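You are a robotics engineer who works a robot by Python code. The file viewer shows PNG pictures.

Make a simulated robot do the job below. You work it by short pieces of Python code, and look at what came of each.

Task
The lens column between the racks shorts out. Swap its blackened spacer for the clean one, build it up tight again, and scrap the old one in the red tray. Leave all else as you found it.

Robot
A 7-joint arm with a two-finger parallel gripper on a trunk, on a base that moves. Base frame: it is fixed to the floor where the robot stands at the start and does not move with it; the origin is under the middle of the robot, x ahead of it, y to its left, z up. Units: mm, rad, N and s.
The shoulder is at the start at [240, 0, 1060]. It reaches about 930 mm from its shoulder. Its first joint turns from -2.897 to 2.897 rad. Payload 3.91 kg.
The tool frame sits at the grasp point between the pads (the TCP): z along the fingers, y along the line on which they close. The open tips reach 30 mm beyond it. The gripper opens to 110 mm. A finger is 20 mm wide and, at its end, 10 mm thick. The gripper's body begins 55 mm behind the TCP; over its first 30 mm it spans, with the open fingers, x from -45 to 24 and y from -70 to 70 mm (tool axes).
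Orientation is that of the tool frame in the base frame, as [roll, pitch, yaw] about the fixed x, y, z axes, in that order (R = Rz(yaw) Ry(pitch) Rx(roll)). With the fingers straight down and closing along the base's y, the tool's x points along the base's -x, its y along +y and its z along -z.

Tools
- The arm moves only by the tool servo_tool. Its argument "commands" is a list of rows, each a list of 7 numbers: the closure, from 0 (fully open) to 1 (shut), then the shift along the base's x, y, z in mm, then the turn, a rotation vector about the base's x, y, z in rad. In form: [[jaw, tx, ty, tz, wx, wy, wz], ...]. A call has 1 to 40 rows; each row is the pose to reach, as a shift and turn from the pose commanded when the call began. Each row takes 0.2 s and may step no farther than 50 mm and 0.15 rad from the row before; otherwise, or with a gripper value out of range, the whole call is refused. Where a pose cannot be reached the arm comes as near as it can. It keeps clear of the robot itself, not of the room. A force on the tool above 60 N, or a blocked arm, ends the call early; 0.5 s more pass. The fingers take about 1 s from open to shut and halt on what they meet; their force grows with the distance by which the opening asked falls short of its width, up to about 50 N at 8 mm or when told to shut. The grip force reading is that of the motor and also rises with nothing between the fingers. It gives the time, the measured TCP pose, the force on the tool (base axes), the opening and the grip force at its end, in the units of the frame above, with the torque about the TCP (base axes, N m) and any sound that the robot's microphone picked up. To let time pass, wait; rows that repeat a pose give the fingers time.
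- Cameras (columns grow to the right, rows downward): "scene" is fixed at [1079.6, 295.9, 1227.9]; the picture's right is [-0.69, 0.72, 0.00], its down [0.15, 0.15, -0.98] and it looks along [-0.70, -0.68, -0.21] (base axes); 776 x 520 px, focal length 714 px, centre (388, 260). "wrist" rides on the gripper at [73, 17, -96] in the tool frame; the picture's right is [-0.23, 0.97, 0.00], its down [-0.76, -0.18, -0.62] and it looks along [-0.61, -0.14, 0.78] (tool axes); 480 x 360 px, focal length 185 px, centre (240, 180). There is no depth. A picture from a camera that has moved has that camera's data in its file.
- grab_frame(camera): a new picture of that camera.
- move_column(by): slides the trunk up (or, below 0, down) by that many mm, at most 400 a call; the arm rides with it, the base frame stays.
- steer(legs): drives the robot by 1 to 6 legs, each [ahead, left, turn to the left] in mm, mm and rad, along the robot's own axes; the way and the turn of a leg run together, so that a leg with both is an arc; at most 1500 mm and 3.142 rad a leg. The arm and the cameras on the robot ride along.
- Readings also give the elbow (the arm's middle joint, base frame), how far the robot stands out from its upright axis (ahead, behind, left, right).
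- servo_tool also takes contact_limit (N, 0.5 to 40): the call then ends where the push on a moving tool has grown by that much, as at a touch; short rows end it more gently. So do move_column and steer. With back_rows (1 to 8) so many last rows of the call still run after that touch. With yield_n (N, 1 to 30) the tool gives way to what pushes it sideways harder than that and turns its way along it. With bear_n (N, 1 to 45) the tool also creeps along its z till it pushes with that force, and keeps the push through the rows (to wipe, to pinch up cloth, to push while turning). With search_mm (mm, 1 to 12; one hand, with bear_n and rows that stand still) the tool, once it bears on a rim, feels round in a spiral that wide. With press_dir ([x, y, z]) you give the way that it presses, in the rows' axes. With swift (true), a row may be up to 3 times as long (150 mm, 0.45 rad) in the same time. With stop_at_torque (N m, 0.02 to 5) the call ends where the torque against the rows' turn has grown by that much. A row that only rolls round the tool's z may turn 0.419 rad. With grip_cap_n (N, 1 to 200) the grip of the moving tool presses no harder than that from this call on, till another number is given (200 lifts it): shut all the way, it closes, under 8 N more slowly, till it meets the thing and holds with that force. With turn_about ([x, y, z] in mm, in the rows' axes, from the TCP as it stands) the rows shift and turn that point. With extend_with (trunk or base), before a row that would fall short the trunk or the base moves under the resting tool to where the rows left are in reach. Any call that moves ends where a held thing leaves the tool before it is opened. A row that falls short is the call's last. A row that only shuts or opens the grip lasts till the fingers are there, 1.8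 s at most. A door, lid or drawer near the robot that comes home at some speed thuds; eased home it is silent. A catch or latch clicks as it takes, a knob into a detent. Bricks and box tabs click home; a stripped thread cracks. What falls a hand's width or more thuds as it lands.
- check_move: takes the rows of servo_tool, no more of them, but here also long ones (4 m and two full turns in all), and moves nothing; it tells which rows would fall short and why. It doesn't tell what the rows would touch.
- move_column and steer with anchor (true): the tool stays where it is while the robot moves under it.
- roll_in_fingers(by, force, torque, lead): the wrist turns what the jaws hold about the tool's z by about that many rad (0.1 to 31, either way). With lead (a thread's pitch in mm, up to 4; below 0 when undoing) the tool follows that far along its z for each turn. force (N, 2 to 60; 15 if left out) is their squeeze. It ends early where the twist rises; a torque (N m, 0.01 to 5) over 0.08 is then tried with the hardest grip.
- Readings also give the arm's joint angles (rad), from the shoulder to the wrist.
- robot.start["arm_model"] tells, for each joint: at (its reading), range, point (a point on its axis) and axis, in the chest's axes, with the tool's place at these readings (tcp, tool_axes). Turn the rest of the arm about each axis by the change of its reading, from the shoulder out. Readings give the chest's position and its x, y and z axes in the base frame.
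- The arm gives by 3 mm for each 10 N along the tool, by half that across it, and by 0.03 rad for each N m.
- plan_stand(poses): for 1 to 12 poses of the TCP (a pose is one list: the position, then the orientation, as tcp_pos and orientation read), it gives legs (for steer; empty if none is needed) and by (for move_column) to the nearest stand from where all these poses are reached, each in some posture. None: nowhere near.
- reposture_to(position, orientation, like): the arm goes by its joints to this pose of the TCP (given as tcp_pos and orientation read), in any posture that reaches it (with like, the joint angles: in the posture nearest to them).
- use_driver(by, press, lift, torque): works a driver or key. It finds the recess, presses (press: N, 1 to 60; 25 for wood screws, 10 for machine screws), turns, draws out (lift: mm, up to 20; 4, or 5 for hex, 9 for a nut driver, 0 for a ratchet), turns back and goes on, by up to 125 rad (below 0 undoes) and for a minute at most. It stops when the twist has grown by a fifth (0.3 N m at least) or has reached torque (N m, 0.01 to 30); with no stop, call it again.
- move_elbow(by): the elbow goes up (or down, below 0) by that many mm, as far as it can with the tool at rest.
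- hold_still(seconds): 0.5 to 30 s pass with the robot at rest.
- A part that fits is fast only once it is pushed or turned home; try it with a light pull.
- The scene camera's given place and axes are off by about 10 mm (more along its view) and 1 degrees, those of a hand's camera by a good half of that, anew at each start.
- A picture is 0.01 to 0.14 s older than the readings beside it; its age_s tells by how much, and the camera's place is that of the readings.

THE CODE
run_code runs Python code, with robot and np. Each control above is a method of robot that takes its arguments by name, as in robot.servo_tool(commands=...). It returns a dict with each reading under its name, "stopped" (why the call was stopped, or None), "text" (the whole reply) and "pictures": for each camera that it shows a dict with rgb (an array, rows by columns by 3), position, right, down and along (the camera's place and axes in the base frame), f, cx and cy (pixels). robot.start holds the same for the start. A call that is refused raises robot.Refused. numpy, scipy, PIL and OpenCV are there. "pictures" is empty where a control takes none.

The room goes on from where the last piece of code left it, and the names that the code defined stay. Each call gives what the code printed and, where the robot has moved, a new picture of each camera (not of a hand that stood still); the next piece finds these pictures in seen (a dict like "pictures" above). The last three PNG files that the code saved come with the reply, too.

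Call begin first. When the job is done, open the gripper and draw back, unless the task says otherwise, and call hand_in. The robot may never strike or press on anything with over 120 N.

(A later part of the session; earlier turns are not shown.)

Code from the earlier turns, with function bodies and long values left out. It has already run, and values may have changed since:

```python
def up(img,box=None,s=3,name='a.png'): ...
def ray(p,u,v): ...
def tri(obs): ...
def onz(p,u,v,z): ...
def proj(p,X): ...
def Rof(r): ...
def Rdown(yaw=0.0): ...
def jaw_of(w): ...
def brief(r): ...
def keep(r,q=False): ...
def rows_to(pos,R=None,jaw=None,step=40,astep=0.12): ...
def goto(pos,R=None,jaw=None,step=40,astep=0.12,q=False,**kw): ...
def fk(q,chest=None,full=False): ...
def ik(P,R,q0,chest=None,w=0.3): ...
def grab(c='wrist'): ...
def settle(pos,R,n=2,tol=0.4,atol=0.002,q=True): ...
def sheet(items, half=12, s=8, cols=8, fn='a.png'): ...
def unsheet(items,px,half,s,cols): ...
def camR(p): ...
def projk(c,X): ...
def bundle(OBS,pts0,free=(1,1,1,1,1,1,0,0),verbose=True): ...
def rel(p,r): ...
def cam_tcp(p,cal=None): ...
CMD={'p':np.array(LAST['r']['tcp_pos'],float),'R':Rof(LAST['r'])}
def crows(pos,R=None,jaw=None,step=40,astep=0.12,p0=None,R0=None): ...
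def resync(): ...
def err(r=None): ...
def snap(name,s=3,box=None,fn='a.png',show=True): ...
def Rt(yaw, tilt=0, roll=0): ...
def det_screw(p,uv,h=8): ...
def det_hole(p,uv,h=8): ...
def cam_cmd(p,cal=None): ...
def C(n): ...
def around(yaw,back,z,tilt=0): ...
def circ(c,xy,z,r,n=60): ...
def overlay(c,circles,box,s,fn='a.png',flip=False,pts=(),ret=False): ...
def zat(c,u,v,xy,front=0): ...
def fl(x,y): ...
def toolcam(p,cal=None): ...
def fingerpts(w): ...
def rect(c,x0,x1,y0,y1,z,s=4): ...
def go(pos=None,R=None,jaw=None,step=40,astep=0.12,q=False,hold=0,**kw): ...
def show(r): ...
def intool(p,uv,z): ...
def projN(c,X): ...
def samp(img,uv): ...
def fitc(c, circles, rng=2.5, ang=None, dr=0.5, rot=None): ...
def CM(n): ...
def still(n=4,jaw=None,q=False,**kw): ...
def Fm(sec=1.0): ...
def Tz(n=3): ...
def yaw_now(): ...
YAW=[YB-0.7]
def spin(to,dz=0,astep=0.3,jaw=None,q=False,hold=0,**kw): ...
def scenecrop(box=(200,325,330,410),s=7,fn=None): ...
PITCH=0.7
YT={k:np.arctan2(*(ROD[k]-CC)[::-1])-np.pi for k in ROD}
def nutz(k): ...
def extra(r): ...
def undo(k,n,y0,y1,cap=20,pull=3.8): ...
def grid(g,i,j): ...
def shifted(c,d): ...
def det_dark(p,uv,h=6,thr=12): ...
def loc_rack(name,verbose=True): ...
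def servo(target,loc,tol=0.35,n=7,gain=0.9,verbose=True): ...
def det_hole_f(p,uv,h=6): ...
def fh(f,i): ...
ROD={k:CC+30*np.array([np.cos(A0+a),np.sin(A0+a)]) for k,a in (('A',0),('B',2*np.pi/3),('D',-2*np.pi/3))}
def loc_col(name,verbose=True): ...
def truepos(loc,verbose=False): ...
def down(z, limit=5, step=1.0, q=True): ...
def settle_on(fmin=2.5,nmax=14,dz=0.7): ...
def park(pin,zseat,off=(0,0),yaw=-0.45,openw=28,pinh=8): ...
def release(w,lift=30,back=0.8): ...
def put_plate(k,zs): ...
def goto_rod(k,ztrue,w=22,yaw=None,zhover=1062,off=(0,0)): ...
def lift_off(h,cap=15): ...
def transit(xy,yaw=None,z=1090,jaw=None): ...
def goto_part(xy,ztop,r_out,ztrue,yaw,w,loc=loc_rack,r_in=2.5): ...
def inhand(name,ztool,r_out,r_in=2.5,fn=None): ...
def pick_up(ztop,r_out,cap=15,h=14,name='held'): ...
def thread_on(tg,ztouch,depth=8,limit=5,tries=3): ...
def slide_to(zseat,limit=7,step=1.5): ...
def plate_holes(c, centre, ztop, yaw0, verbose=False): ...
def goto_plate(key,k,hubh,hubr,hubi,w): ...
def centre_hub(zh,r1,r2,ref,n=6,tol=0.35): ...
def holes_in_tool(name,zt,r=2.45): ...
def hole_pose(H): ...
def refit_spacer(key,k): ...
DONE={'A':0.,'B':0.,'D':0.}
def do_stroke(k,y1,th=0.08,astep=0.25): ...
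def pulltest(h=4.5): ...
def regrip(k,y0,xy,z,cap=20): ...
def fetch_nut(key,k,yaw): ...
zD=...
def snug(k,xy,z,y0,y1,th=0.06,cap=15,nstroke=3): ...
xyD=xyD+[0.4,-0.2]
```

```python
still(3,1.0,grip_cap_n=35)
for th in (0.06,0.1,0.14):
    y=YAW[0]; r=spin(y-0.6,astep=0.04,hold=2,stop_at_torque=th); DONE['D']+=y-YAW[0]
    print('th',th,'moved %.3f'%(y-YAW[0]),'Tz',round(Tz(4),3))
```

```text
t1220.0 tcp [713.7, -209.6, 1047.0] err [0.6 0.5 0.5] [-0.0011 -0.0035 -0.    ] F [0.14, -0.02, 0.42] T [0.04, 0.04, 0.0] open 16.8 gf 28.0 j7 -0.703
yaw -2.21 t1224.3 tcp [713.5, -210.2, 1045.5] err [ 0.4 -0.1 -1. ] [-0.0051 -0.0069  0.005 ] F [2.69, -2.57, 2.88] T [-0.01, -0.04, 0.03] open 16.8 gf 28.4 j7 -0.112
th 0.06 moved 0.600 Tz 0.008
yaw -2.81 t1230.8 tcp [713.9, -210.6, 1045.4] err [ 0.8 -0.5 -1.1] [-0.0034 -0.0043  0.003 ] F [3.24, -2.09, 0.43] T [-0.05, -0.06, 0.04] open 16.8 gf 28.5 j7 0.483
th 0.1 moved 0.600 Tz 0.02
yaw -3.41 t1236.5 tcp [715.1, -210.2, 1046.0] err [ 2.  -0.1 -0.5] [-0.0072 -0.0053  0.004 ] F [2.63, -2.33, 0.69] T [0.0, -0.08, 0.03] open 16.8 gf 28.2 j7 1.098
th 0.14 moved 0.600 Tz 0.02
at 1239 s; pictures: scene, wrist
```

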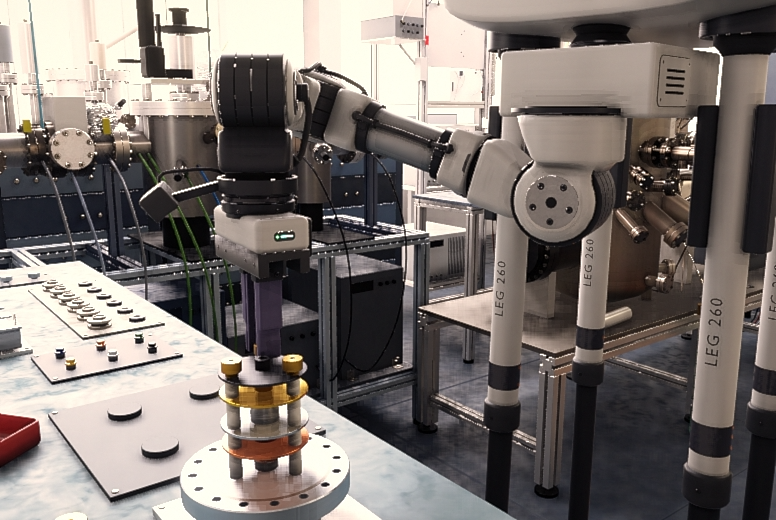

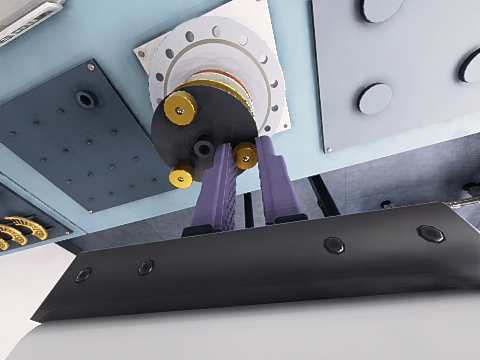

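```python
for i in range(6):
    y=YAW[0]; r=spin(max(-5.1,y-0.3),astep=0.04,hold=2,stop_at_torque=0.1); DONE['D']+=y-YAW[0]
    print('turns %.3f'%(DONE['D']/2/np.pi),'Tz',round(Tz(5),3))
    if r['stopped'] or YAW[0]<-5.09: break
scenecrop((200,325,330,410),fn='a.png');
```

```text
yaw -3.71 t1241.4 tcp [714.9, -210.3, 1046.0] err [ 1.8 -0.2 -0.5] [-0.0063 -0.0031 -0.001 ] F [2.67, -2.56, 2.89] T [-0.06, 0.0, 0.03] open 16.8 gf 28.3 j7 1.388
turns 4.188 Tz 0.006
yaw -4.01 t1246.8 tcp [714.8, -210.4, 1045.9] err [ 1.7 -0.3 -0.6] [-0.0082  0.0004  0.004 ] F [2.79, -1.86, 2.61] T [-0.04, -0.02, 0.04] open 16.8 gf 28.0 j7 1.688
turns 4.235 Tz 0.036
yaw -4.31 t1252.2 tcp [714.8, -210.5, 1045.8] err [ 1.7 -0.4 -0.7] [-0.0067  0.0054  0.002 ] F [-0.55, -3.83, 0.29] T [-0.11, -0.14, 0.05] open 16.8 gf 28.8 j7 1.986
turns 4.283 Tz 0.022
yaw -4.61 t1257.6 tcp [714.6, -210.3, 1045.7] err [ 1.5 -0.2 -0.8] [-0.0093  0.0027 -0.002 ] F [0.79, -3.6, 0.96] T [-0.04, -0.08, 0.04] open 16.8 gf 28.5 j7 2.3
turns 4.331 Tz 0.05
yaw -4.63 t1261.0 tcp [712.1, -210.1, 1045.0] err [-1.  -0.  -1.5] [0.0018 0.0028 0.    ] F [0.8, 0.8, 0.6] T [-0.02, -0.02, -0.02] open 16.9 gf 27.9 j7 2.309
    > stopped in row 2: the torque grew by the amount asked; the commanded pose is now the measured one
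turns 4.333 Tz 0.026
at 1264 s; pictures: scene, wrist, a.png
```

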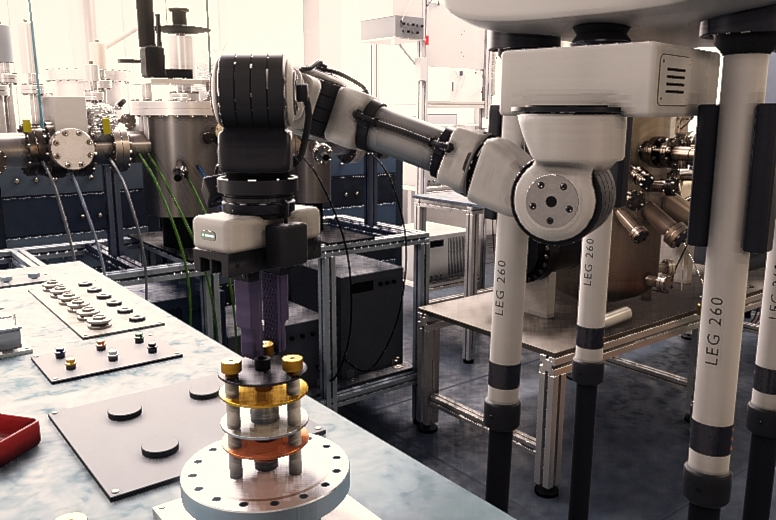

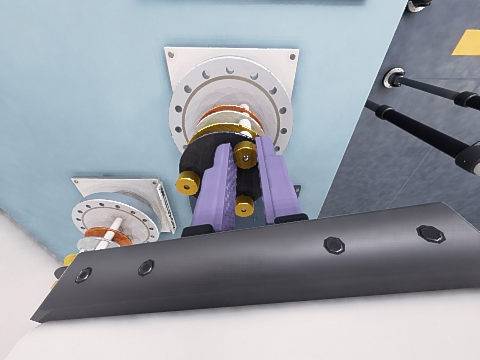

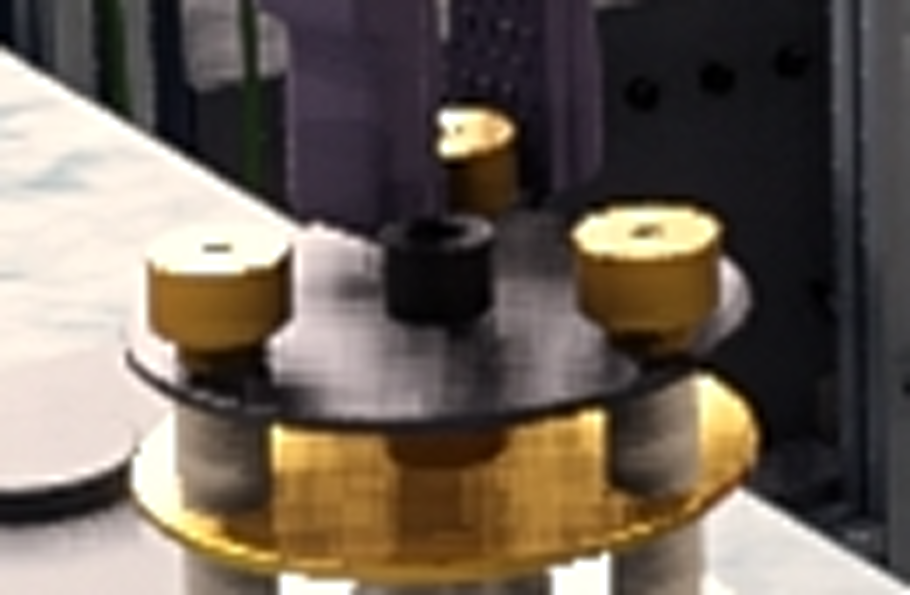

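```python
for th in (0.1,0.12,0.15):
    y=YAW[0]; r=spin(max(-5.1,y-0.2),astep=0.02,hold=2,stop_at_torque=th); DONE['D']+=y-YAW[0]
    print('th',th,'moved %.3f'%(y-YAW[0]),'Tz',round(Tz(4),3))
    if YAW[0]<-5.05: break
```

```text
yaw -4.63 t1264.4 tcp [712.1, -210.2, 1045.0] err [-1.  -0.1 -1.5] [0.001  0.0007 0.    ] F [-0.6, 0.5, 0.5] T [-0.08, -0.07, -0.03] open 16.9 gf 28.3 j7 2.316
    > stopped in row 3: the torque grew by the amount asked; the commanded pose is now the measured one
th 0.1 moved 0.007 Tz 0.022
yaw -4.64 t1267.3 tcp [712.1, -210.1, 1045.0] err [-1.  -0.  -1.5] [ 0.001  -0.0005  0.    ] F [0.2, -0.1, 0.7] T [0.0, -0.07, -0.04] open 16.9 gf 28.7 j7 2.321
    > stopped in row 2: the torque grew by the amount asked; the commanded pose is now the measured one
th 0.12 moved 0.006 Tz 0.018
yaw -4.65 t1270.2 tcp [712.1, -210.1, 1045.0] err [-1.  -0.  -1.5] [ 0.     -0.0006  0.    ] F [0.2, -0.6, -0.4] T [0.03, 0.02, 0.0] open 16.9 gf 28.3 j7 2.328
    > stopped in row 3: the torque grew by the amount asked; the commanded pose is now the measured one
th 0.15 moved 0.007 Tz 0.012
at 1272 s; pictures: scene, wrist
```

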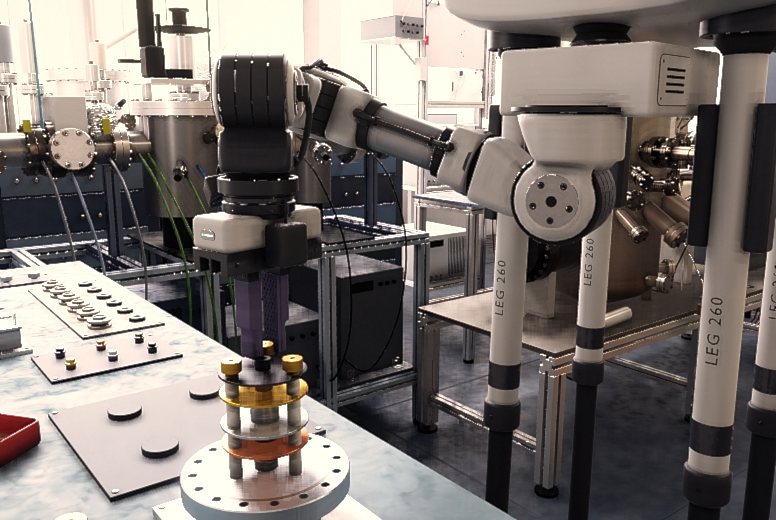

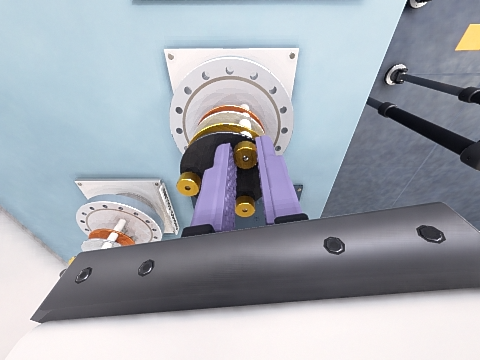

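```python
def safe_open_yaw(k):
    d=(YAW[0]-YT[k]+np.pi/2)%np.pi-np.pi/2; return d
def tighten(k,y0,y1,nstroke=4):
    yv={'A':-3.3,'B':-1.2,'D':-5.05}[k]
    go([*CMD['p'][:2],1065],step=8,q=True); go([*ROD[k],1065],q=True); spin(yv,astep=0.35,q=True); go([*ROD[k],1056],hold=1,q=True)
    snap('t',show=False); d=loc_col('t'); xy=ROD[k]-d[:2]; z=1046.3-d[2]
    for s_ in range(nstroke):
        regrip(k,y0,xy,z,cap=30)
        while YAW[0]>y1+0.01:
            y=YAW[0]; t=max(y1,y-1.8)
            r=spin(t,dz=(t-y)/(2*np.pi)*PITCH,astep=0.05,hold=2,stop_at_torque=0.1); DONE[k]+=y-YAW[0]
            if r['stopped']:
                print(k,'stop at turns %.2f'%(DONE[k]/2/np.pi)); mv=[]
                for th in (0.12,0.15):
                    y=YAW[0]; r=spin(y-0.15,astep=0.02,hold=2,stop_at_torque=th); DONE[k]+=y-YAW[0]; mv.append(y-YAW[0])
                print('moved',np.round(mv,3),'off tangent',round(safe_open_yaw(k),2))
                if mv[-1]<0.04: return True
    return False
still(3,jaw_of(23)); 
print(tighten('A',0.4,-4.05))
scenecrop((200,325,330,410),fn='a.png');
```

```text
t1273.2 tcp [712.1, -210.1, 1045.0] err [-1.  -0.  -1.5] [ 0.0001 -0.0016  0.002 ] F [-0.03, -0.16, -0.07] T [0.0, 0.0, -0.01] open 22.8 gf 0.0 j7 2.327
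true-cmd [ 0.35 -0.64 -0.65] n 10 rms 0.38 reading [ 0.2 -0.9 -0.8]
yaw -1.40 t1290.5 tcp [761.7, -191.6, 1045.1] err [ 0.4 -0.1 -1.6] [-0.0014 -0.0039  0.0044] F [2.44, 2.48, 0.49] T [0.02, 0.02, 0.01] open 17.0 gf 28.0 j7 -0.927
yaw -3.20 t1298.2 tcp [761.7, -191.9, 1045.0] err [ 0.4 -0.4 -1.5] [-0.0006 -0.001   0.0064] F [0.22, 0.28, 0.35] T [-0.06, -0.01, -0.01] open 16.5 gf 26.7 j7 0.859
yaw -4.05 t1302.1 tcp [761.7, -192.0, 1044.9] err [ 0.4 -0.5 -1.6] [ 0.0058 -0.0025  0.0054] F [2.75, 2.38, 0.04] T [-0.03, -0.02, 0.0] open 16.5 gf 27.0 j7 1.714
yaw -1.40 t1316.6 tcp [760.7, -192.2, 1045.8] err [-0.6 -0.7 -0.9] [ 0.0032 -0.0011  0.0054] F [2.28, 2.95, -0.04] T [0.02, -0.04, 0.02] open 17.1 gf 28.7 j7 -0.932
yaw -3.20 t1324.8 tcp [761.0, -192.5, 1045.7] err [-0.3 -1.  -0.8] [ 0.0004 -0.003   0.0004] F [-0.03, 0.12, -0.21] T [0.0, -0.04, 0.01] open 17.1 gf 28.7 j7 0.862
yaw -4.05 t1328.7 tcp [760.9, -192.6, 1045.6] err [-0.4 -1.1 -0.9] [-0.002  -0.0023  0.0004] F [0.94, 0.14, -2.31] T [-0.06, -0.01, 0.02] open 17.1 gf 28.5 j7 1.719
yaw -1.40 t1344.9 tcp [761.6, -192.2, 1045.6] err [ 0.3 -0.7 -1.1] [-0.0001  0.0004  0.0034] F [0.28, 0.0, 0.0] T [0.0, -0.02, 0.02] open 16.3 gf 28.8 j7 -0.93
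yaw -3.20 t1352.6 tcp [762.2, -192.6, 1043.9] err [ 0.9 -1.1 -2.6] [ 0.0002 -0.008   0.0064] F [2.7, 1.93, 0.63] T [-0.01, -0.09, 0.03] open 16.3 gf 28.9 j7 0.859
yaw -3.72 t1356.3 tcp [761.9, -192.5, 1043.9] err [ 0.6 -1.  -2.6] [-0.0006 -0.002   0.    ] F [0.0, -0.6, 0.0] T [-0.02, 0.0, -0.04] open 16.3 gf 29.2 j7 1.382
    > stopped in row 12: the torque grew by the amount asked; the commanded pose is now the measured one
A stop at turns 4.39
yaw -3.73 t1357.1 tcp [761.8, -192.5, 1043.9] err [ 0.5 -1.  -2.6] [-0.0008 -0.0019  0.    ] F [0.5, -0.1, 0.1] T [0.02, 0.01, -0.03] open 16.4 gf 29.3 j7 1.391
    > stopped in row 3: the torque grew by the amount asked; the commanded pose is now the measured one
yaw -3.73 t1358.0 tcp [761.8, -192.5, 1043.9] err [ 0.5 -1.  -2.6] [ 0.0016 -0.0023  0.    ] F [-0.5, -0.2, -0.4] T [-0.02, 0.03, -0.06] open 16.4 gf 28.9 j7 1.398
    > stopped in row 3: the torque grew by the amount asked; the commanded pose is now the measured one
moved [0.011 0.006] off tangent -0.43
True
at 1358 s; pictures: scene, wrist, a.png
```

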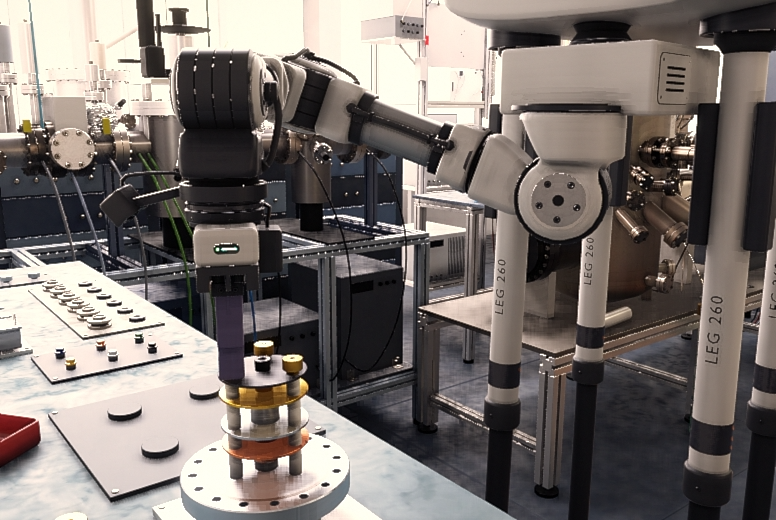

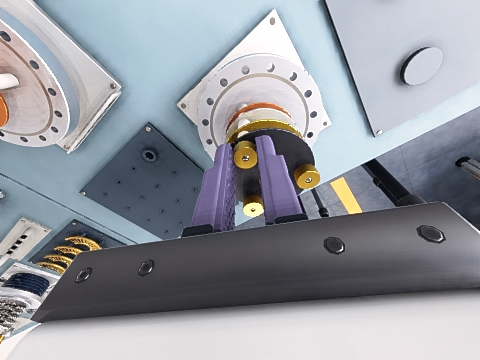

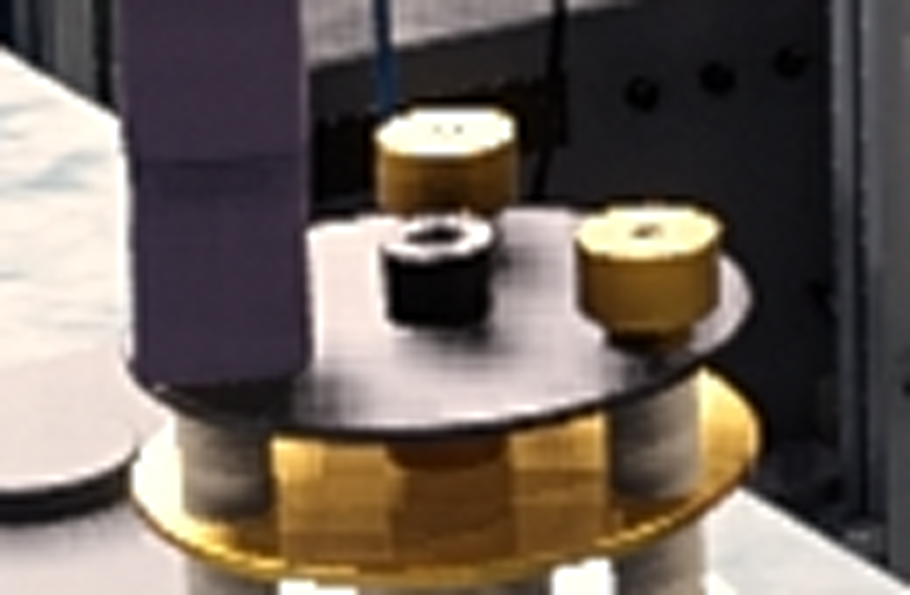

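```python
still(3,jaw_of(24),q=True)
print(tighten('B',-0.45,-4.8))
scenecrop((200,325,330,410),fn='a.png');
```

```text
true-cmd [ 0.07 -0.29 -1.  ] n 11 rms 0.19 reading [ 0.3 -0.7 -1.1]
yaw -2.25 t1376.0 tcp [722.0, -160.7, 1046.4] err [ 0.9 -1.4 -0.7] [-0.0035  0.0021 -0.0006] F [-2.24, -2.53, 0.36] T [-0.08, 0.07, 0.01] open 16.8 gf 27.2 j7 0.056
yaw -4.05 t1383.7 tcp [720.9, -159.1, 1045.4] err [-0.2  0.2 -1.5] [-0.0004  0.0005  0.0024] F [-2.34, 2.53, 0.28] T [0.01, 0.04, 0.01] open 16.4 gf 27.0 j7 1.864
yaw -4.80 t1387.2 tcp [721.4, -159.3, 1045.4] err [ 0.3  0.  -1.4] [ 0.0059 -0.0011  0.0024] F [-1.53, 2.69, 0.13] T [0.03, -0.04, 0.04] open 16.4 gf 27.1 j7 2.594
yaw -2.25 t1401.8 tcp [721.2, -159.7, 1046.6] err [ 0.1 -0.4 -0.5] [0.001  0.0012 0.0034] F [-1.92, -1.32, 0.27] T [-0.02, 0.02, 0.07] open 16.4 gf 26.9 j7 0.054
yaw -4.05 t1409.5 tcp [722.5, -159.5, 1044.5] err [ 1.4 -0.2 -2.4] [-0.002  -0.0023  0.0044] F [-2.5, 2.33, -0.32] T [0.11, 0.13, 0.06] open 16.4 gf 27.5 j7 1.852
yaw -4.80 t1413.0 tcp [722.5, -159.6, 1044.4] err [ 1.4 -0.3 -2.4] [ 0.0018 -0.0028  0.0054] F [0.49, 0.92, -0.14] T [0.02, -0.05, 0.07] open 16.4 gf 27.6 j7 2.587
yaw -1.71 t1426.4 tcp [721.2, -159.9, 1046.1] err [ 0.1 -0.6 -1.1] [ 0.0031  0.0002 -0.    ] F [-0.2, -1.3, 0.3] T [0.01, 0.0, 0.04] open 16.7 gf 27.4 j7 -0.483
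    > stopped in row 27: the torque grew by the amount asked; the commanded pose is now the measured one
B stop at turns 4.48
yaw -1.86 t1430.1 tcp [721.2, -159.9, 1046.0] err [ 0.1 -0.6 -1.2] [ 0.0012 -0.0031 -0.002 ] F [-0.1, -0.2, -0.08] T [0.0, 0.01, 0.04] open 16.7 gf 27.7 j7 -0.339
yaw -2.01 t1433.0 tcp [721.2, -159.8, 1046.0] err [ 0.1 -0.5 -1.2] [ 0.0007 -0.0008 -0.    ] F [-0.15, -0.03, -0.38] T [0.02, 0.01, 0.05] open 16.7 gf 27.9 j7 -0.187
moved [0.15 0.15] off tangent -0.81
yaw -2.88 t1437.2 tcp [721.1, -159.6, 1045.9] err [ 0.  -0.3 -1.2] [-0.002  -0.0026 -0.    ] F [-0.3, -0.6, -0.5] T [-0.02, 0.03, 0.01] open 16.8 gf 28.2 j7 0.688
    > stopped in row 19: the torque grew by the amount asked; the commanded pose is now the measured one
B stop at turns 4.67
yaw -2.89 t1438.1 tcp [721.2, -159.6, 1045.9] err [ 0.1 -0.3 -1.2] [-0.0003 -0.0011 -0.    ] F [0.1, 0.7, 0.1] T [0.0, -0.03, -0.02] open 16.8 gf 27.4 j7 0.696
    > stopped in row 2: the torque grew by the amount asked; the commanded pose is now the measured one
yaw -2.90 t1439.1 tcp [721.2, -159.6, 1045.9] err [ 0.1 -0.3 -1.2] [-0.0006 -0.0001 -0.    ] F [-0.4, -0.6, 0.3] T [0.04, -0.02, -0.01] open 16.8 gf 27.7 j7 0.707
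    > stopped in row 3: the torque grew by the amount asked; the commanded pose is now the measured one
moved [0.009 0.011] off tangent 1.44
True
at 1439 s; pictures: scene, wrist, a.png
```

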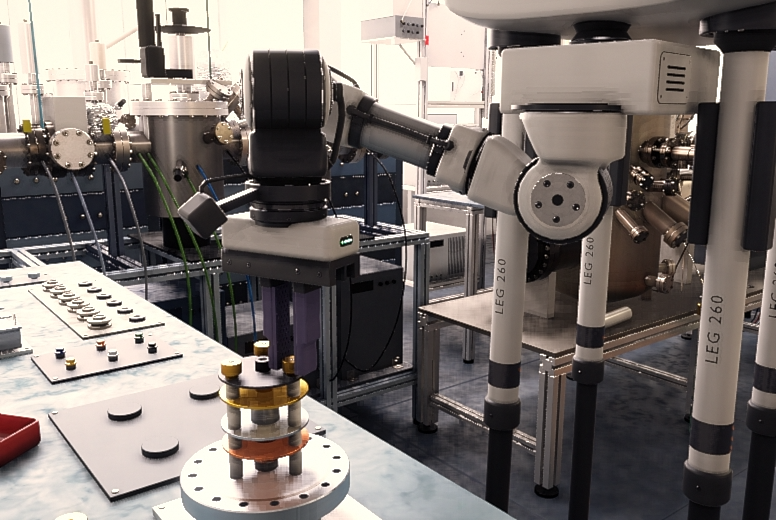

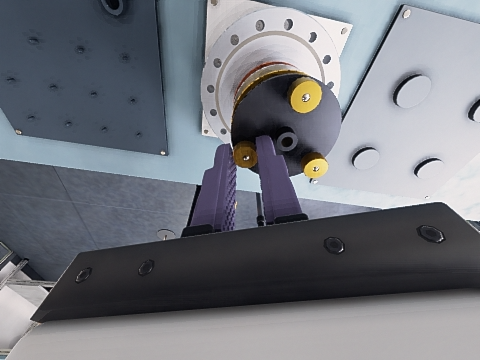

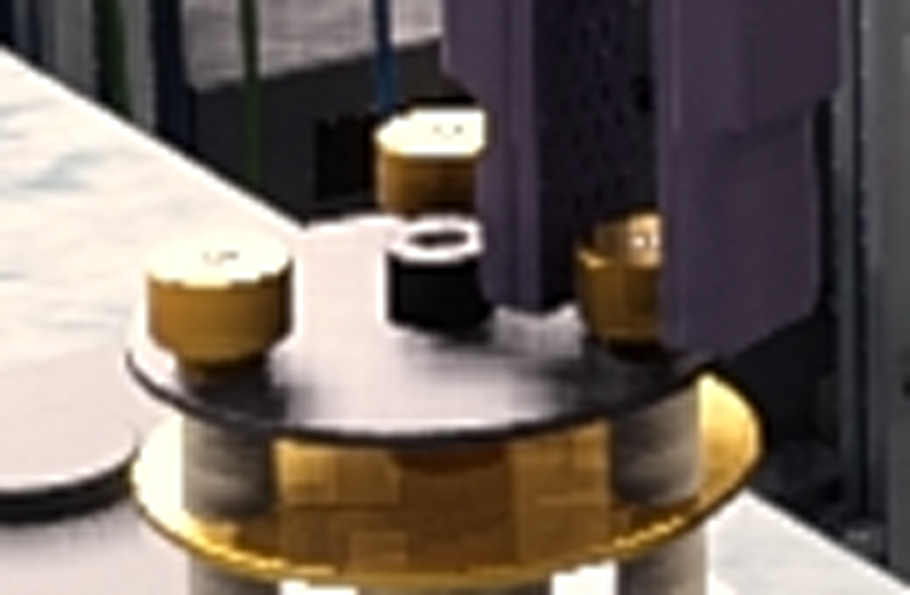

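```python
still(3,jaw_of(21.5)); go(CMD['p']+[0,0,16],step=3,contact_limit=6,hold=1)
def recheck(k,y0,ymin):
    yv={'A':-3.3,'B':-1.2,'D':-5.05}[k]
    go([*CMD['p'][:2],1065],step=8,q=True); go([*ROD[k],1065],q=True,jaw=jaw_of(26)); spin(yv,astep=0.35,q=True); go([*ROD[k],1056],hold=1,q=True)
    snap('t',show=False); d=loc_col('t'); xy=ROD[k]-d[:2]; z=1046.3-d[2]
    regrip(k,y0,xy,z,cap=30); mv=[]
    for i in range(6):
        y=YAW[0]; r=spin(max(ymin,y-0.3),astep=0.02,hold=2,stop_at_torque=0.15,q=True); DONE[k]+=y-YAW[0]; mv.append(y-YAW[0])
        if len(mv)>1 and mv[-1]<0.03 and mv[-2]<0.04: break
        if YAW[0]<ymin+0.01: break
    print(k,'moved',np.round(mv,3),'turns',round(DONE[k]/2/np.pi,2))
    still(3,jaw_of(24),q=True); go(CMD['p']+[0,0,18],step=5,hold=1,q=True)
recheck('B',-0.6,-1.9)
recheck('A',-2.7,-4.0)
recheck('D',-1.65,-2.95)
scenecrop((200,325,330,490),fn='a.png');
```

```text
t1440.2 tcp [721.3, -159.6, 1046.0] err [ 0.2 -0.3 -1.1] [-0.0001 -0.0021 -0.    ] F [0.21, 0.24, -0.28] T [-0.04, 0.0, 0.04] open 21.6 gf 0.0 j7 0.707
t1441.8 tcp [722.5, -160.3, 1061.1] err [ 1.4 -1.  -2. ] [-0.0001 -0.0021 -0.    ] F [0.3, 0.1, 0.1] T [-0.02, 0.02, 0.01] open 21.6 gf 0.0 j7 0.696
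true-cmd [ 0.97  0.27 -1.12] n 11 rms 0.14 reading [ 0.9 -0.4 -1. ]
yaw -0.77 t1453.2 tcp [720.2, -158.7, 1044.2] err [ 0.   1.2 -3.2] [ 0.0012 -0.0025 -0.    ] F [0.2, 0.3, 0.3] T [-0.02, 0.02, 0.02] open 16.7 gf 27.8 j7 -1.377
    > stopped in row 10: the torque grew by the amount asked; the commanded pose is now the measured one
yaw -0.79 t1454.1 tcp [720.1, -158.7, 1044.2] err [-0.1  1.2 -3.2] [ 0.0018 -0.0033 -0.    ] F [0.0, -0.3, 0.0] T [-0.01, 0.02, -0.02] open 16.8 gf 27.4 j7 -1.36
    > stopped in row 3: the torque grew by the amount asked; the commanded pose is now the measured one
yaw -0.80 t1455.0 tcp [720.1, -158.6, 1044.2] err [-0.1  1.3 -3.2] [ 0.0032 -0.0019 -0.    ] F [-0.3, 0.1, -0.1] T [-0.01, -0.03, -0.03] open 16.8 gf 27.6 j7 -1.351
    > stopped in row 3: the torque grew by the amount asked; the commanded pose is now the measured one
B moved [0.175 0.018 0.006] turns 4.7
true-cmd [ 1.99  0.83 -1.77] n 10 rms 0.28 reading [ 2.3  1.4 -2. ]
yaw -2.72 t1466.9 tcp [760.7, -192.6, 1045.4] err [ 1.   0.3 -2.7] [-0.0061 -0.0049 -0.    ] F [0.4, 0.2, 1.4] T [-0.05, -0.01, -0.01] open 17.0 gf 28.1 j7 0.408
    > stopped in row 3: the torque grew by the amount asked; the commanded pose is now the measured one
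yaw -2.73 t1467.8 tcp [760.7, -192.6, 1045.4] err [ 1.   0.3 -2.7] [-0.0038 -0.0028 -0.    ] F [-0.4, -0.3, -0.2] T [0.02, 0.0, -0.04] open 17.0 gf 28.4 j7 0.417
    > stopped in row 3: the torque grew by the amount asked; the commanded pose is now the measured one
A moved [0.019 0.009] turns 4.39
true-cmd [-0.97 -0.45 -1.93] n 11 rms 0.49 reading [ 1.1  0.5 -1.4]
D moved [0.3 0.3 0.3 0.3 0.1] turns 4.54
at 1503 s; pictures: scene, wrist, a.png
```

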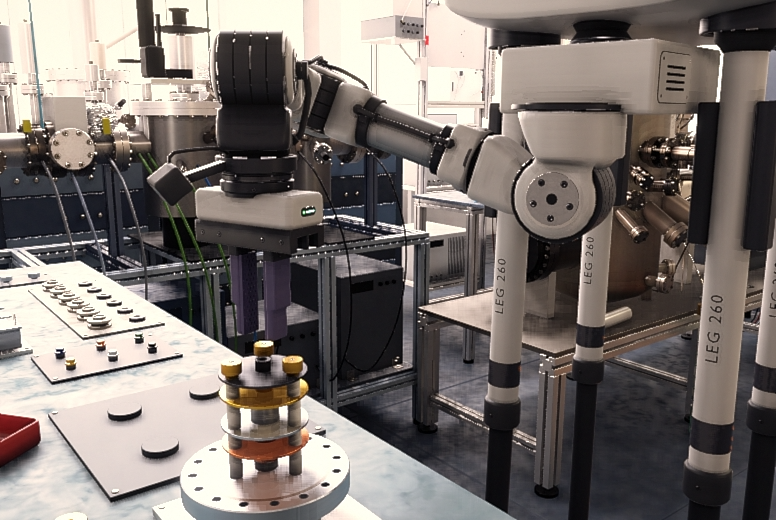

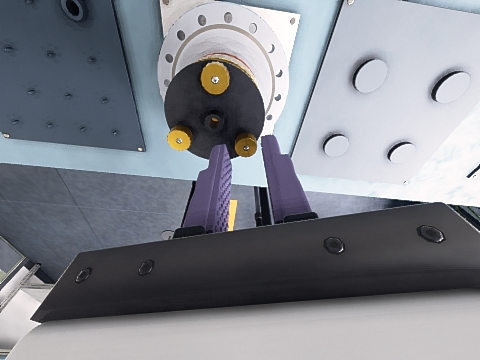

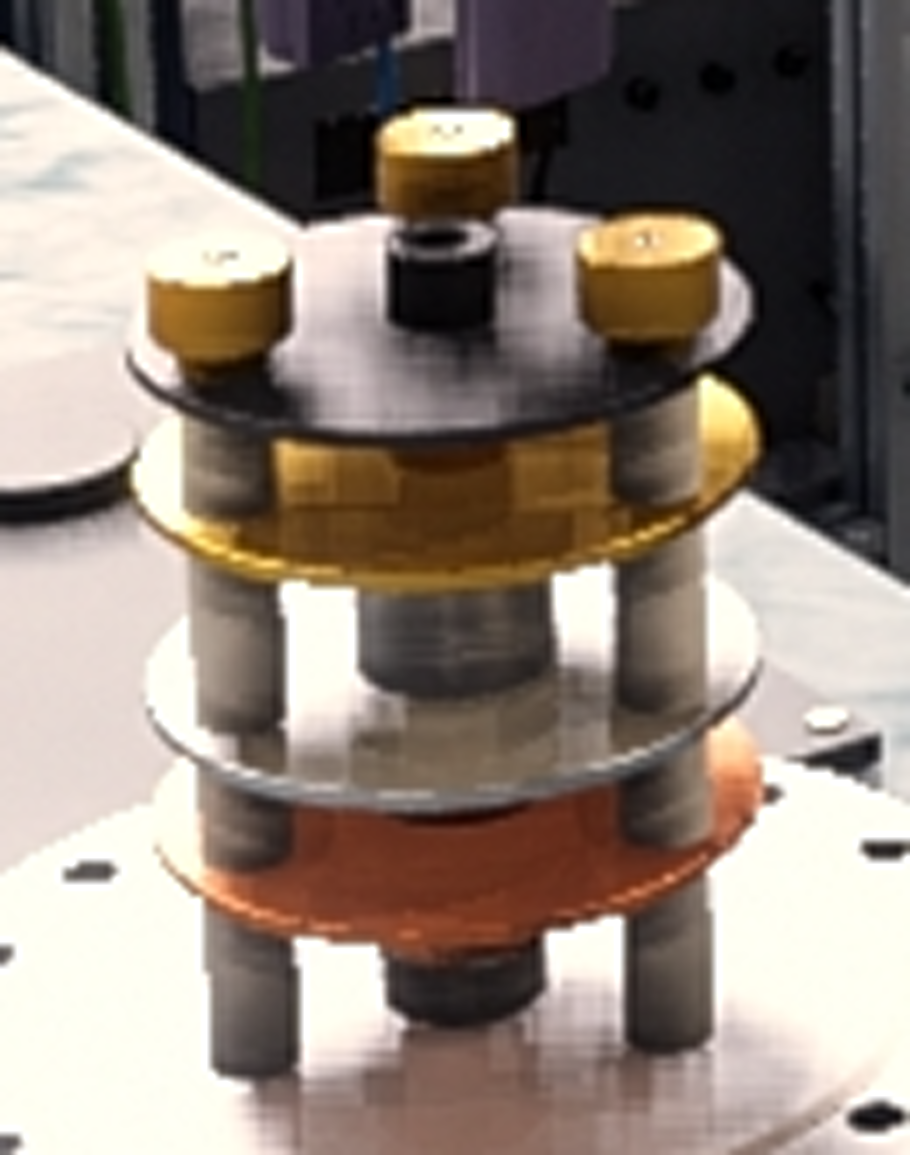

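```python
def recheck(k,y0,ymin,th=0.13):
    yv={'A':-3.3,'B':-1.2,'D':-5.05}[k]
    go([*CMD['p'][:2],1065],step=8,q=True); go([*ROD[k],1065],q=True,jaw=jaw_of(26)); spin(yv,astep=0.35,q=True); go([*ROD[k],1056],hold=1,q=True)
    snap('t',show=False); d=loc_col('t'); d=(d+err()[0])/2; xy=ROD[k]-d[:2]; z=1046.3-d[2]
    regrip(k,y0,xy,z,cap=30); mv=[]; print('T0',round(Tz(4),3))
    for i in range(7):
        y=YAW[0]; r=spin(max(ymin,y-0.25),astep=0.02,hold=2,stop_at_torque=th,q=True); DONE[k]+=y-YAW[0]; mv.append(y-YAW[0])
        print('  moved %.3f'%mv[-1],'Tz',round(Tz(4),3),extra(r))
        if len(mv)>1 and mv[-1]<0.03 and mv[-2]<0.04: break
        if YAW[0]<ymin+0.01: break
    print(k,'moved',np.round(mv,3),'turns',round(DONE[k]/2/np.pi,2))
    still(3,jaw_of(24),q=True); go(CMD['p']+[0,0,18],step=5,hold=1,q=True)
recheck('D',-1.6,-2.95)
scenecrop((200,325,330,490),fn='a.png');
```

```text
true-cmd [-0.17  0.01 -1.94] n 11 rms 0.49 reading [ 0.8  0.7 -2.6]
T0 0.01
  moved 0.250 Tz 0.005 []
yaw -1.95 t1524.6 tcp [713.2, -209.8, 1047.8] err [ 0.2  1.5 -0.8] [-0.0031  0.003  -0.    ] F [-0.8, 0.8, 0.1] T [0.01, -0.04, 0.01] open 16.2 gf 27.5 j7 -0.337
    > stopped in row 6: the torque grew by the amount asked; the commanded pose is now the measured one
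  moved 0.099 Tz -0.005 ['stopped in row 6: the torque grew by the amount asked; the commanded pose is now the measured one']
yaw -1.96 t1527.5 tcp [713.2, -209.8, 1047.8] err [ 0.2  1.5 -0.8] [-0.0039  0.0011 -0.    ] F [-0.1, 0.3, -0.7] T [0.01, -0.05, -0.02] open 16.2 gf 27.6 j7 -0.326
    > stopped in row 3: the torque grew by the amount asked; the commanded pose is now the measured one
  moved 0.009 Tz 0.01 ['stopped in row 3: the torque grew by the amount asked; the commanded pose is now the measured one']
yaw -1.98 t1530.5 tcp [713.2, -209.7, 1047.8] err [ 0.2  1.6 -0.8] [-0.0021  0.0027 -0.    ] F [-0.2, -0.3, -0.5] T [0.05, 0.02, -0.05] open 16.2 gf 27.5 j7 -0.309
    > stopped in row 3: the torque grew by the amount asked; the commanded pose is now the measured one
  moved 0.021 Tz 0.02 ['stopped in row 3: the torque grew by the amount asked; the commanded pose is now the measured one']
D moved [0.25  0.099 0.009 0.021] turns 4.6
at 1536 s; pictures: scene, wrist, a.png
```

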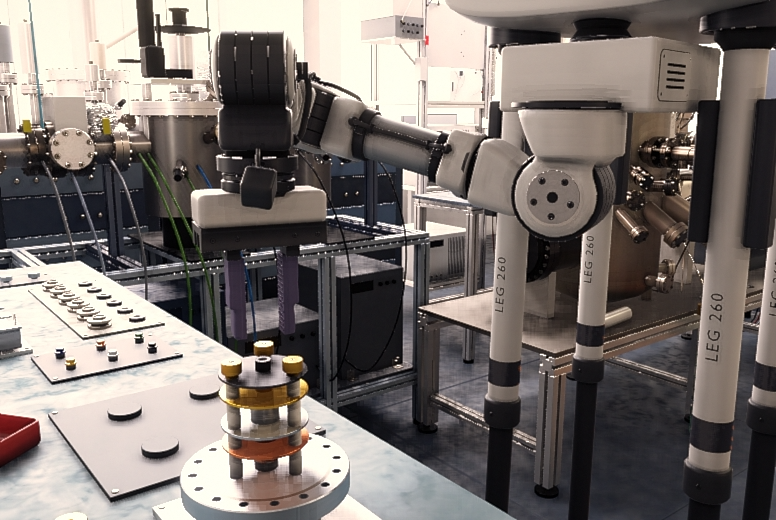

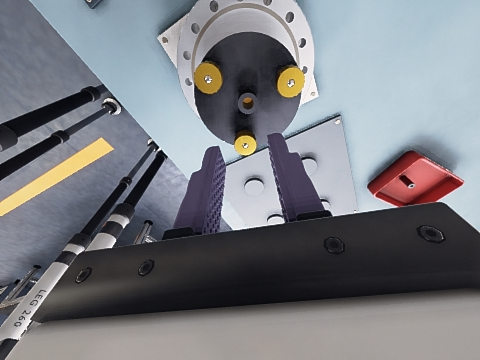

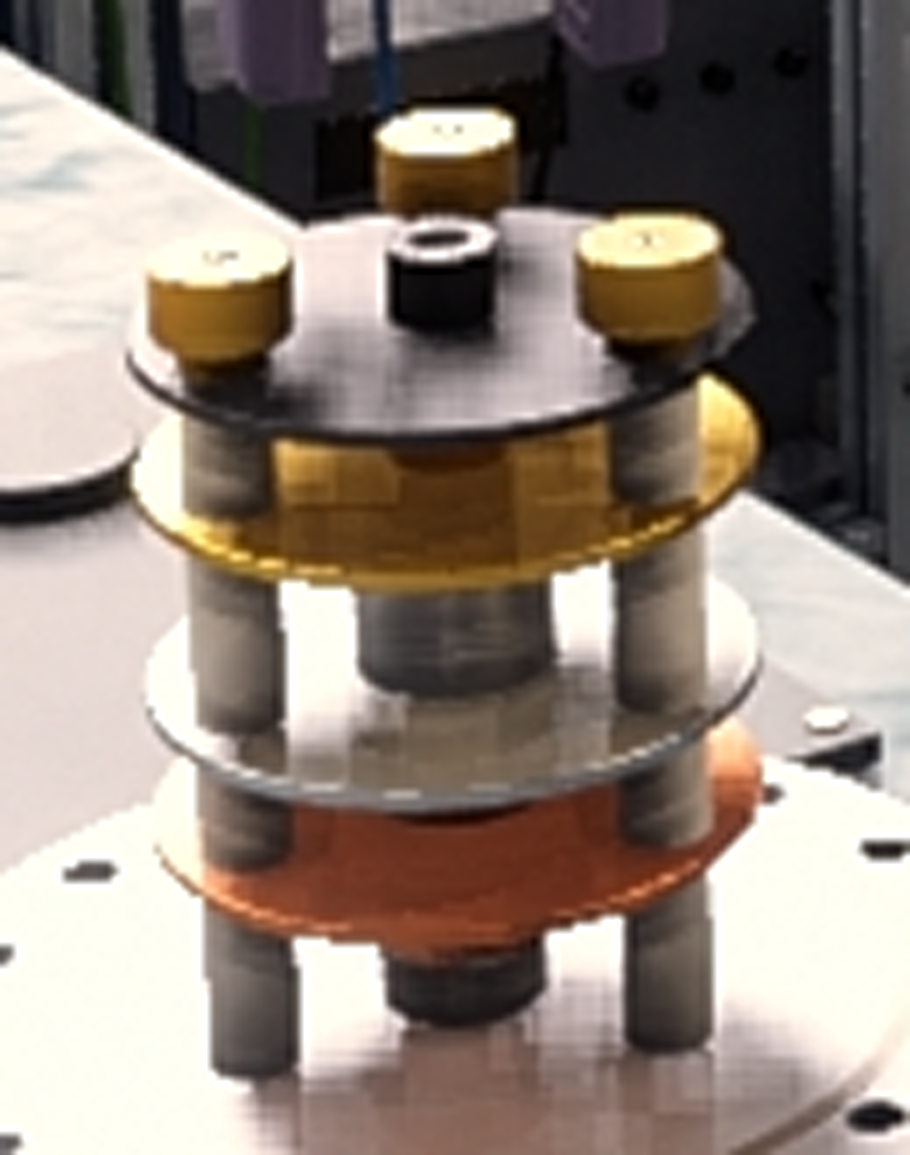

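```python
recheck('A',-2.7,-4.0)
recheck('B',-0.6,-1.9)
recheck('D',-1.6,-2.95)
scenecrop((200,325,330,490),fn='a.png');
```

```text
true-cmd [ 0.23  0.52 -1.19] n 10 rms 0.33 reading [ 1.3 -0.1 -2.2]
T0 0.062
  moved 0.250 Tz 0.038 []
yaw -3.16 t1555.8 tcp [761.4, -192.3, 1046.1] err [ 0.5  0.  -1.9] [-0.0015  0.004   0.    ] F [-1.5, -0.6, 0.6] T [0.02, 0.01, 0.03] open 16.5 gf 27.2 j7 0.836
    > stopped in row 12: the torque grew by the amount asked; the commanded pose is now the measured one
  moved 0.208 Tz -0.012 ['stopped in row 12: the torque grew by the amount asked; the commanded pose is now the measured one']
yaw -3.17 t1558.7 tcp [761.4, -192.3, 1046.1] err [ 0.5  0.  -1.9] [-0.0026  0.0011  0.    ] F [0.1, 0.4, -0.2] T [0.03, -0.02, -0.03] open 16.5 gf 27.2 j7 0.843
    > stopped in row 3: the torque grew by the amount asked; the commanded pose is now the measured one
  moved 0.009 Tz 0.008 ['stopped in row 3: the torque grew by the amount asked; the commanded pose is now the measured one']
yaw -3.18 t1561.7 tcp [761.3, -192.3, 1046.1] err [ 0.4  0.  -1.9] [-0.0005  0.003   0.    ] F [0.0, 0.4, 0.4] T [0.03, 0.01, -0.02] open 16.6 gf 28.1 j7 0.859
    > stopped in row 3: the torque grew by the amount asked; the commanded pose is now the measured one
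  moved 0.015 Tz 0.012 ['stopped in row 3: the torque grew by the amount asked; the commanded pose is now the measured one']
A moved [0.25  0.208 0.009 0.015] turns 4.47
true-cmd [ 0.56 -0.02 -0.61] n 11 rms 0.17 reading [ 0.8  0.2 -1.3]
T0 -0.018
yaw -0.75 t1580.1 tcp [721.3, -158.7, 1046.6] err [ 0.8  1.  -0.7] [-0.0043 -0.0069 -0.    ] F [0.8, 0.1, -0.9] T [0.07, -0.02, -0.05] open 16.7 gf 26.3 j7 -1.388
    > stopped in row 10: the torque grew by the amount asked; the commanded pose is now the measured one
  moved 0.153 Tz 0.0 ['stopped in row 10: the torque grew by the amount asked; the commanded pose is now the measured one']
yaw -0.76 t1583.0 tcp [721.3, -158.7, 1046.6] err [ 0.8  1.  -0.7] [-0.0044 -0.0069 -0.    ] F [0.2, -0.3, -0.3] T [0.03, 0.0, -0.03] open 16.7 gf 26.3 j7 -1.379
    > stopped in row 3: the torque grew by the amount asked; the commanded pose is now the measured one
  moved 0.011 Tz 0.01 ['stopped in row 3: the torque grew by the amount asked; the commanded pose is now the measured one']
yaw -0.78 t1586.0 tcp [721.3, -158.6, 1046.6] err [ 0.8  1.1 -0.7] [-0.0038 -0.0047 -0.    ] F [-0.6, 0.4, 0.3] T [0.0, -0.02, -0.05] open 16.8 gf 26.8 j7 -1.36
    > stopped in row 3: the torque grew by the amount asked; the commanded pose is now the measured one
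  moved 0.017 Tz 0.032 ['stopped in row 3: the torque grew by the amount asked; the commanded pose is now the measured one']
B moved [0.153 0.011 0.017] turns 4.73
true-cmd [-0.38  0.47 -1.4 ] n 11 rms 0.5 reading [-0.6  1.2 -2.7]
T0 0.01
  moved 0.250 Tz -0.015 []
yaw -1.96 t1614.1 tcp [713.6, -211.6, 1046.9] err [-0.2  0.2 -1.5] [-0.008   0.0094 -0.    ] F [-0.4, 1.3, -0.3] T [-0.03, -0.01, 0.03] open 16.8 gf 26.4 j7 -0.326
    > stopped in row 7: the torque grew by the amount asked; the commanded pose is now the measured one
  moved 0.113 Tz 0.002 ['stopped in row 7: the torque grew by the amount asked; the commanded pose is now the measured one']
yaw -1.97 t1617.0 tcp [713.5, -211.6, 1046.9] err [-0.3  0.2 -1.5] [-0.0115  0.0088 -0.    ] F [0.4, 1.1, 0.1] T [0.04, -0.05, -0.02] open 16.9 gf 27.2 j7 -0.316
    > stopped in row 3: the torque grew by the amount asked; the commanded pose is now the measured one
  moved 0.011 Tz 0.008 ['stopped in row 3: the torque grew by the amount asked; the commanded pose is now the measured one']
yaw -1.99 t1620.0 tcp [713.5, -211.4, 1046.9] err [-0.3  0.4 -1.5] [-0.0107  0.0054 -0.    ] F [0.0, 0.0, -0.1] T [-0.02, 0.01, -0.01] open 16.9 gf 27.1 j7 -0.298
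    > stopped in row 3: the torque grew by the amount asked; the commanded pose is now the measured one
  moved 0.016 Tz 0.012 ['stopped in row 3: the torque grew by the amount asked; the commanded pose is now the measured one']
D moved [0.25  0.113 0.011 0.016] turns 4.67
at 1624 s; pictures: scene, wrist, a.png
```

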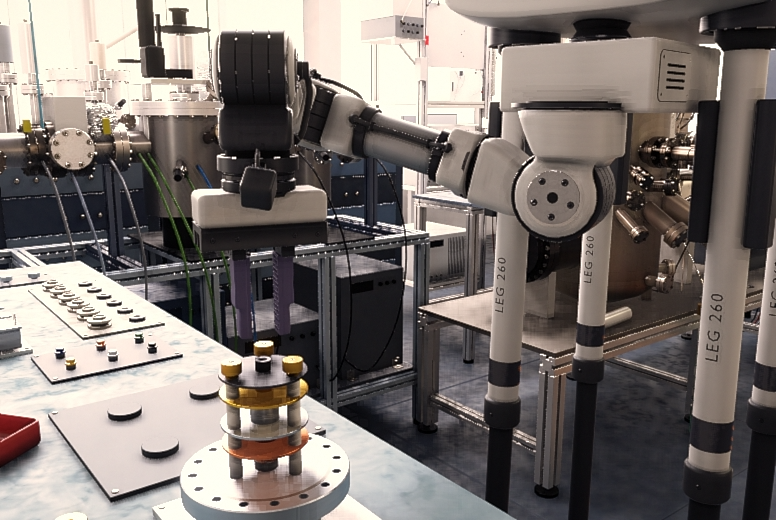

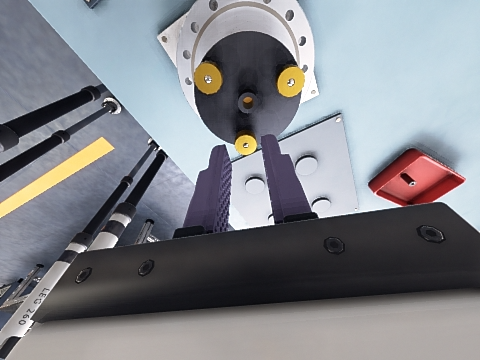

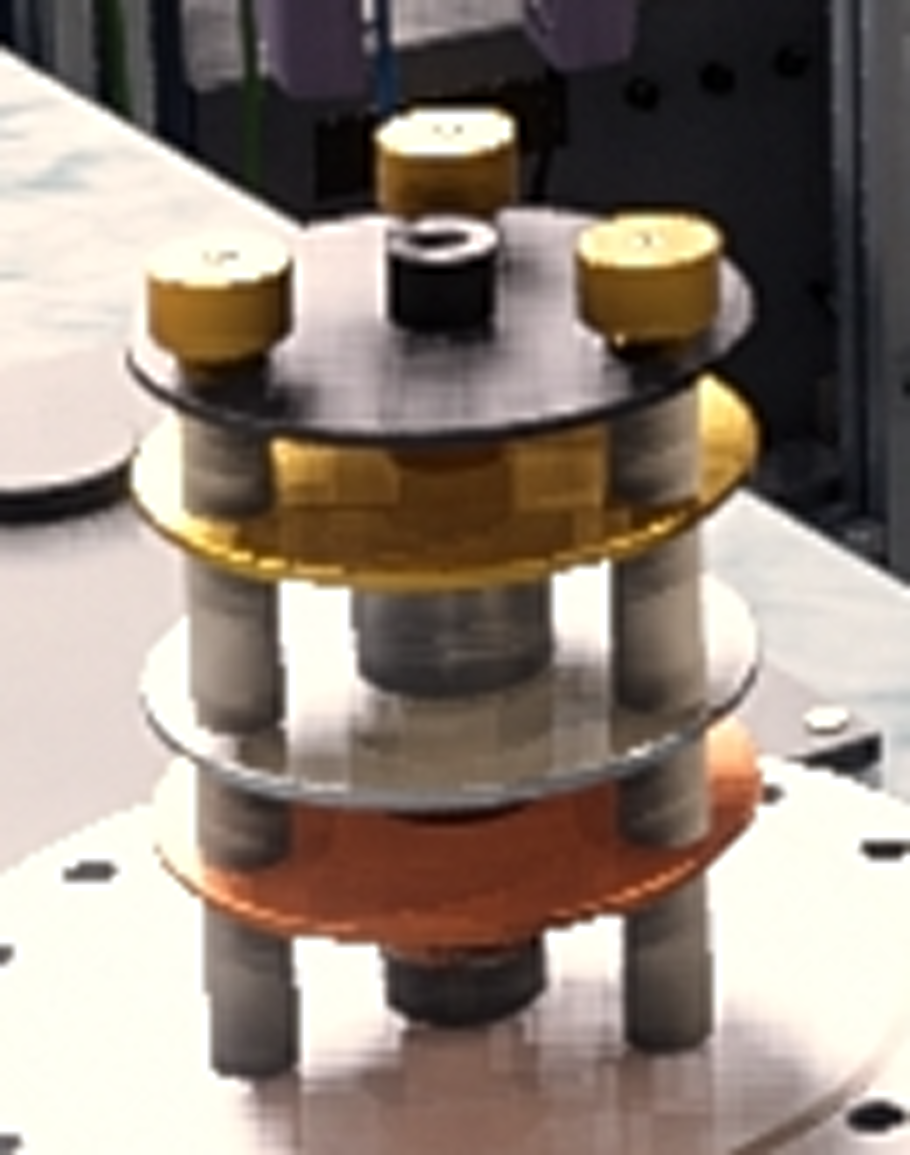

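```python
recheck('D',-1.99,-2.95)
recheck('B',-0.78,-1.9)
recheck('A',-3.18,-4.0)
scenecrop((200,325,330,490),fn='a.png');
```

```text
true-cmd [-0.12  1.88 -1.22] n 11 rms 0.6 reading [ 1.3  1.5 -2.2]
T0 0.062
yaw -2.01 t1637.1 tcp [713.7, -211.3, 1046.2] err [ 1.   1.4 -1.8] [-0.0142  0.0027 -0.    ] F [0.5, -0.5, 0.0] T [-0.01, 0.02, 0.04] open 16.4 gf 28.2 j7 -0.265
    > stopped in row 3: the torque grew by the amount asked; the commanded pose is now the measured one
  moved 0.020 Tz 0.053 ['stopped in row 3: the torque grew by the amount asked; the commanded pose is now the measured one']
  moved 0.250 Tz 0.045 []
yaw -2.48 t1648.8 tcp [713.4, -211.1, 1046.7] err [ 0.7  1.6 -1.3] [-0.0081  0.0114 -0.0001] F [0.5, 0.4, -0.7] T [0.02, -0.01, 0.03] open 16.5 gf 28.0 j7 0.187
    > stopped in row 13: the torque grew by the amount asked; the commanded pose is now the measured one
  moved 0.219 Tz 0.01 ['stopped in row 13: the torque grew by the amount asked; the commanded pose is now the measured one']
yaw -2.49 t1651.7 tcp [713.5, -211.1, 1046.7] err [ 0.8  1.6 -1.3] [-0.0081  0.0115 -0.0001] F [-0.8, -0.5, 0.5] T [0.0, -0.05, -0.03] open 16.5 gf 28.3 j7 0.195
    > stopped in row 3: the torque grew by the amount asked; the commanded pose is now the measured one
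  moved 0.008 Tz -0.005 ['stopped in row 3: the torque grew by the amount asked; the commanded pose is now the measured one']
yaw -2.50 t1654.7 tcp [713.5, -211.0, 1046.7] err [ 0.8  1.7 -1.3] [-0.0073  0.0108 -0.    ] F [0.0, 0.2, 1.1] T [0.05, -0.03, -0.03] open 16.5 gf 28.1 j7 0.211
    > stopped in row 3: the torque grew by the amount asked; the commanded pose is now the measured one
  moved 0.016 Tz 0.012 ['stopped in row 3: the torque grew by the amount asked; the commanded pose is now the measured one']
D moved [0.02  0.25  0.219 0.008 0.016] turns 4.75
true-cmd [ 0.27 -0.61 -2.2 ] n 11 rms 0.28 reading [-1.   2.4 -1.8]
T0 0.058
yaw -0.78 t1670.3 tcp [720.7, -159.2, 1045.9] err [-0.8  1.3 -2.4] [-0.0088 -0.011  -0.    ] F [1.3, 0.2, -0.4] T [0.0, 0.03, 0.06] open 16.6 gf 27.2 j7 -1.349
    > stopped in row 3: the torque grew by the amount asked; the commanded pose is now the measured one
  moved 0.005 Tz 0.02 ['stopped in row 3: the torque grew by the amount asked; the commanded pose is now the measured one']
yaw -0.81 t1673.4 tcp [720.8, -159.2, 1045.9] err [-0.7  1.3 -2.4] [-0.0084 -0.0129 -0.    ] F [-0.6, -1.3, 1.1] T [0.02, 0.0, -0.01] open 16.5 gf 27.3 j7 -1.321
    > stopped in row 3: the torque grew by the amount asked; the commanded pose is now the measured one
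  moved 0.030 Tz 0.01 ['stopped in row 3: the torque grew by the amount asked; the commanded pose is now the measured one']
B moved [0.005 0.03 ] turns 4.74
true-cmd [-2.48  1.06 -1.56] n 10 rms 0.32 reading [-0.1  1.3 -3.3]
T0 0.048
yaw -3.19 t1689.0 tcp [762.2, -192.9, 1046.5] err [-0.8  0.4 -2.2] [0.     0.014  0.0001] F [-0.5, 0.3, -0.5] T [0.0, 0.0, -0.08] open 16.5 gf 28.6 j7 0.852
    > stopped in row 3: the torque grew by the amount asked; the commanded pose is now the measured one
  moved 0.006 Tz 0.035 ['stopped in row 3: the torque grew by the amount asked; the commanded pose is now the measured one']
yaw -3.19 t1691.9 tcp [762.2, -192.9, 1046.5] err [-0.8  0.4 -2.2] [0.0033 0.0149 0.0001] F [-0.2, 0.1, 0.0] T [0.04, -0.02, -0.03] open 16.5 gf 28.4 j7 0.855
    > stopped in row 3: the torque grew by the amount asked; the commanded pose is now the measured one
  moved 0.006 Tz 0.04 ['stopped in row 3: the torque grew by the amount asked; the commanded pose is now the measured one']
A moved [0.006 0.006] turns 4.47
at 1696 s; pictures: scene, wrist, a.png
```

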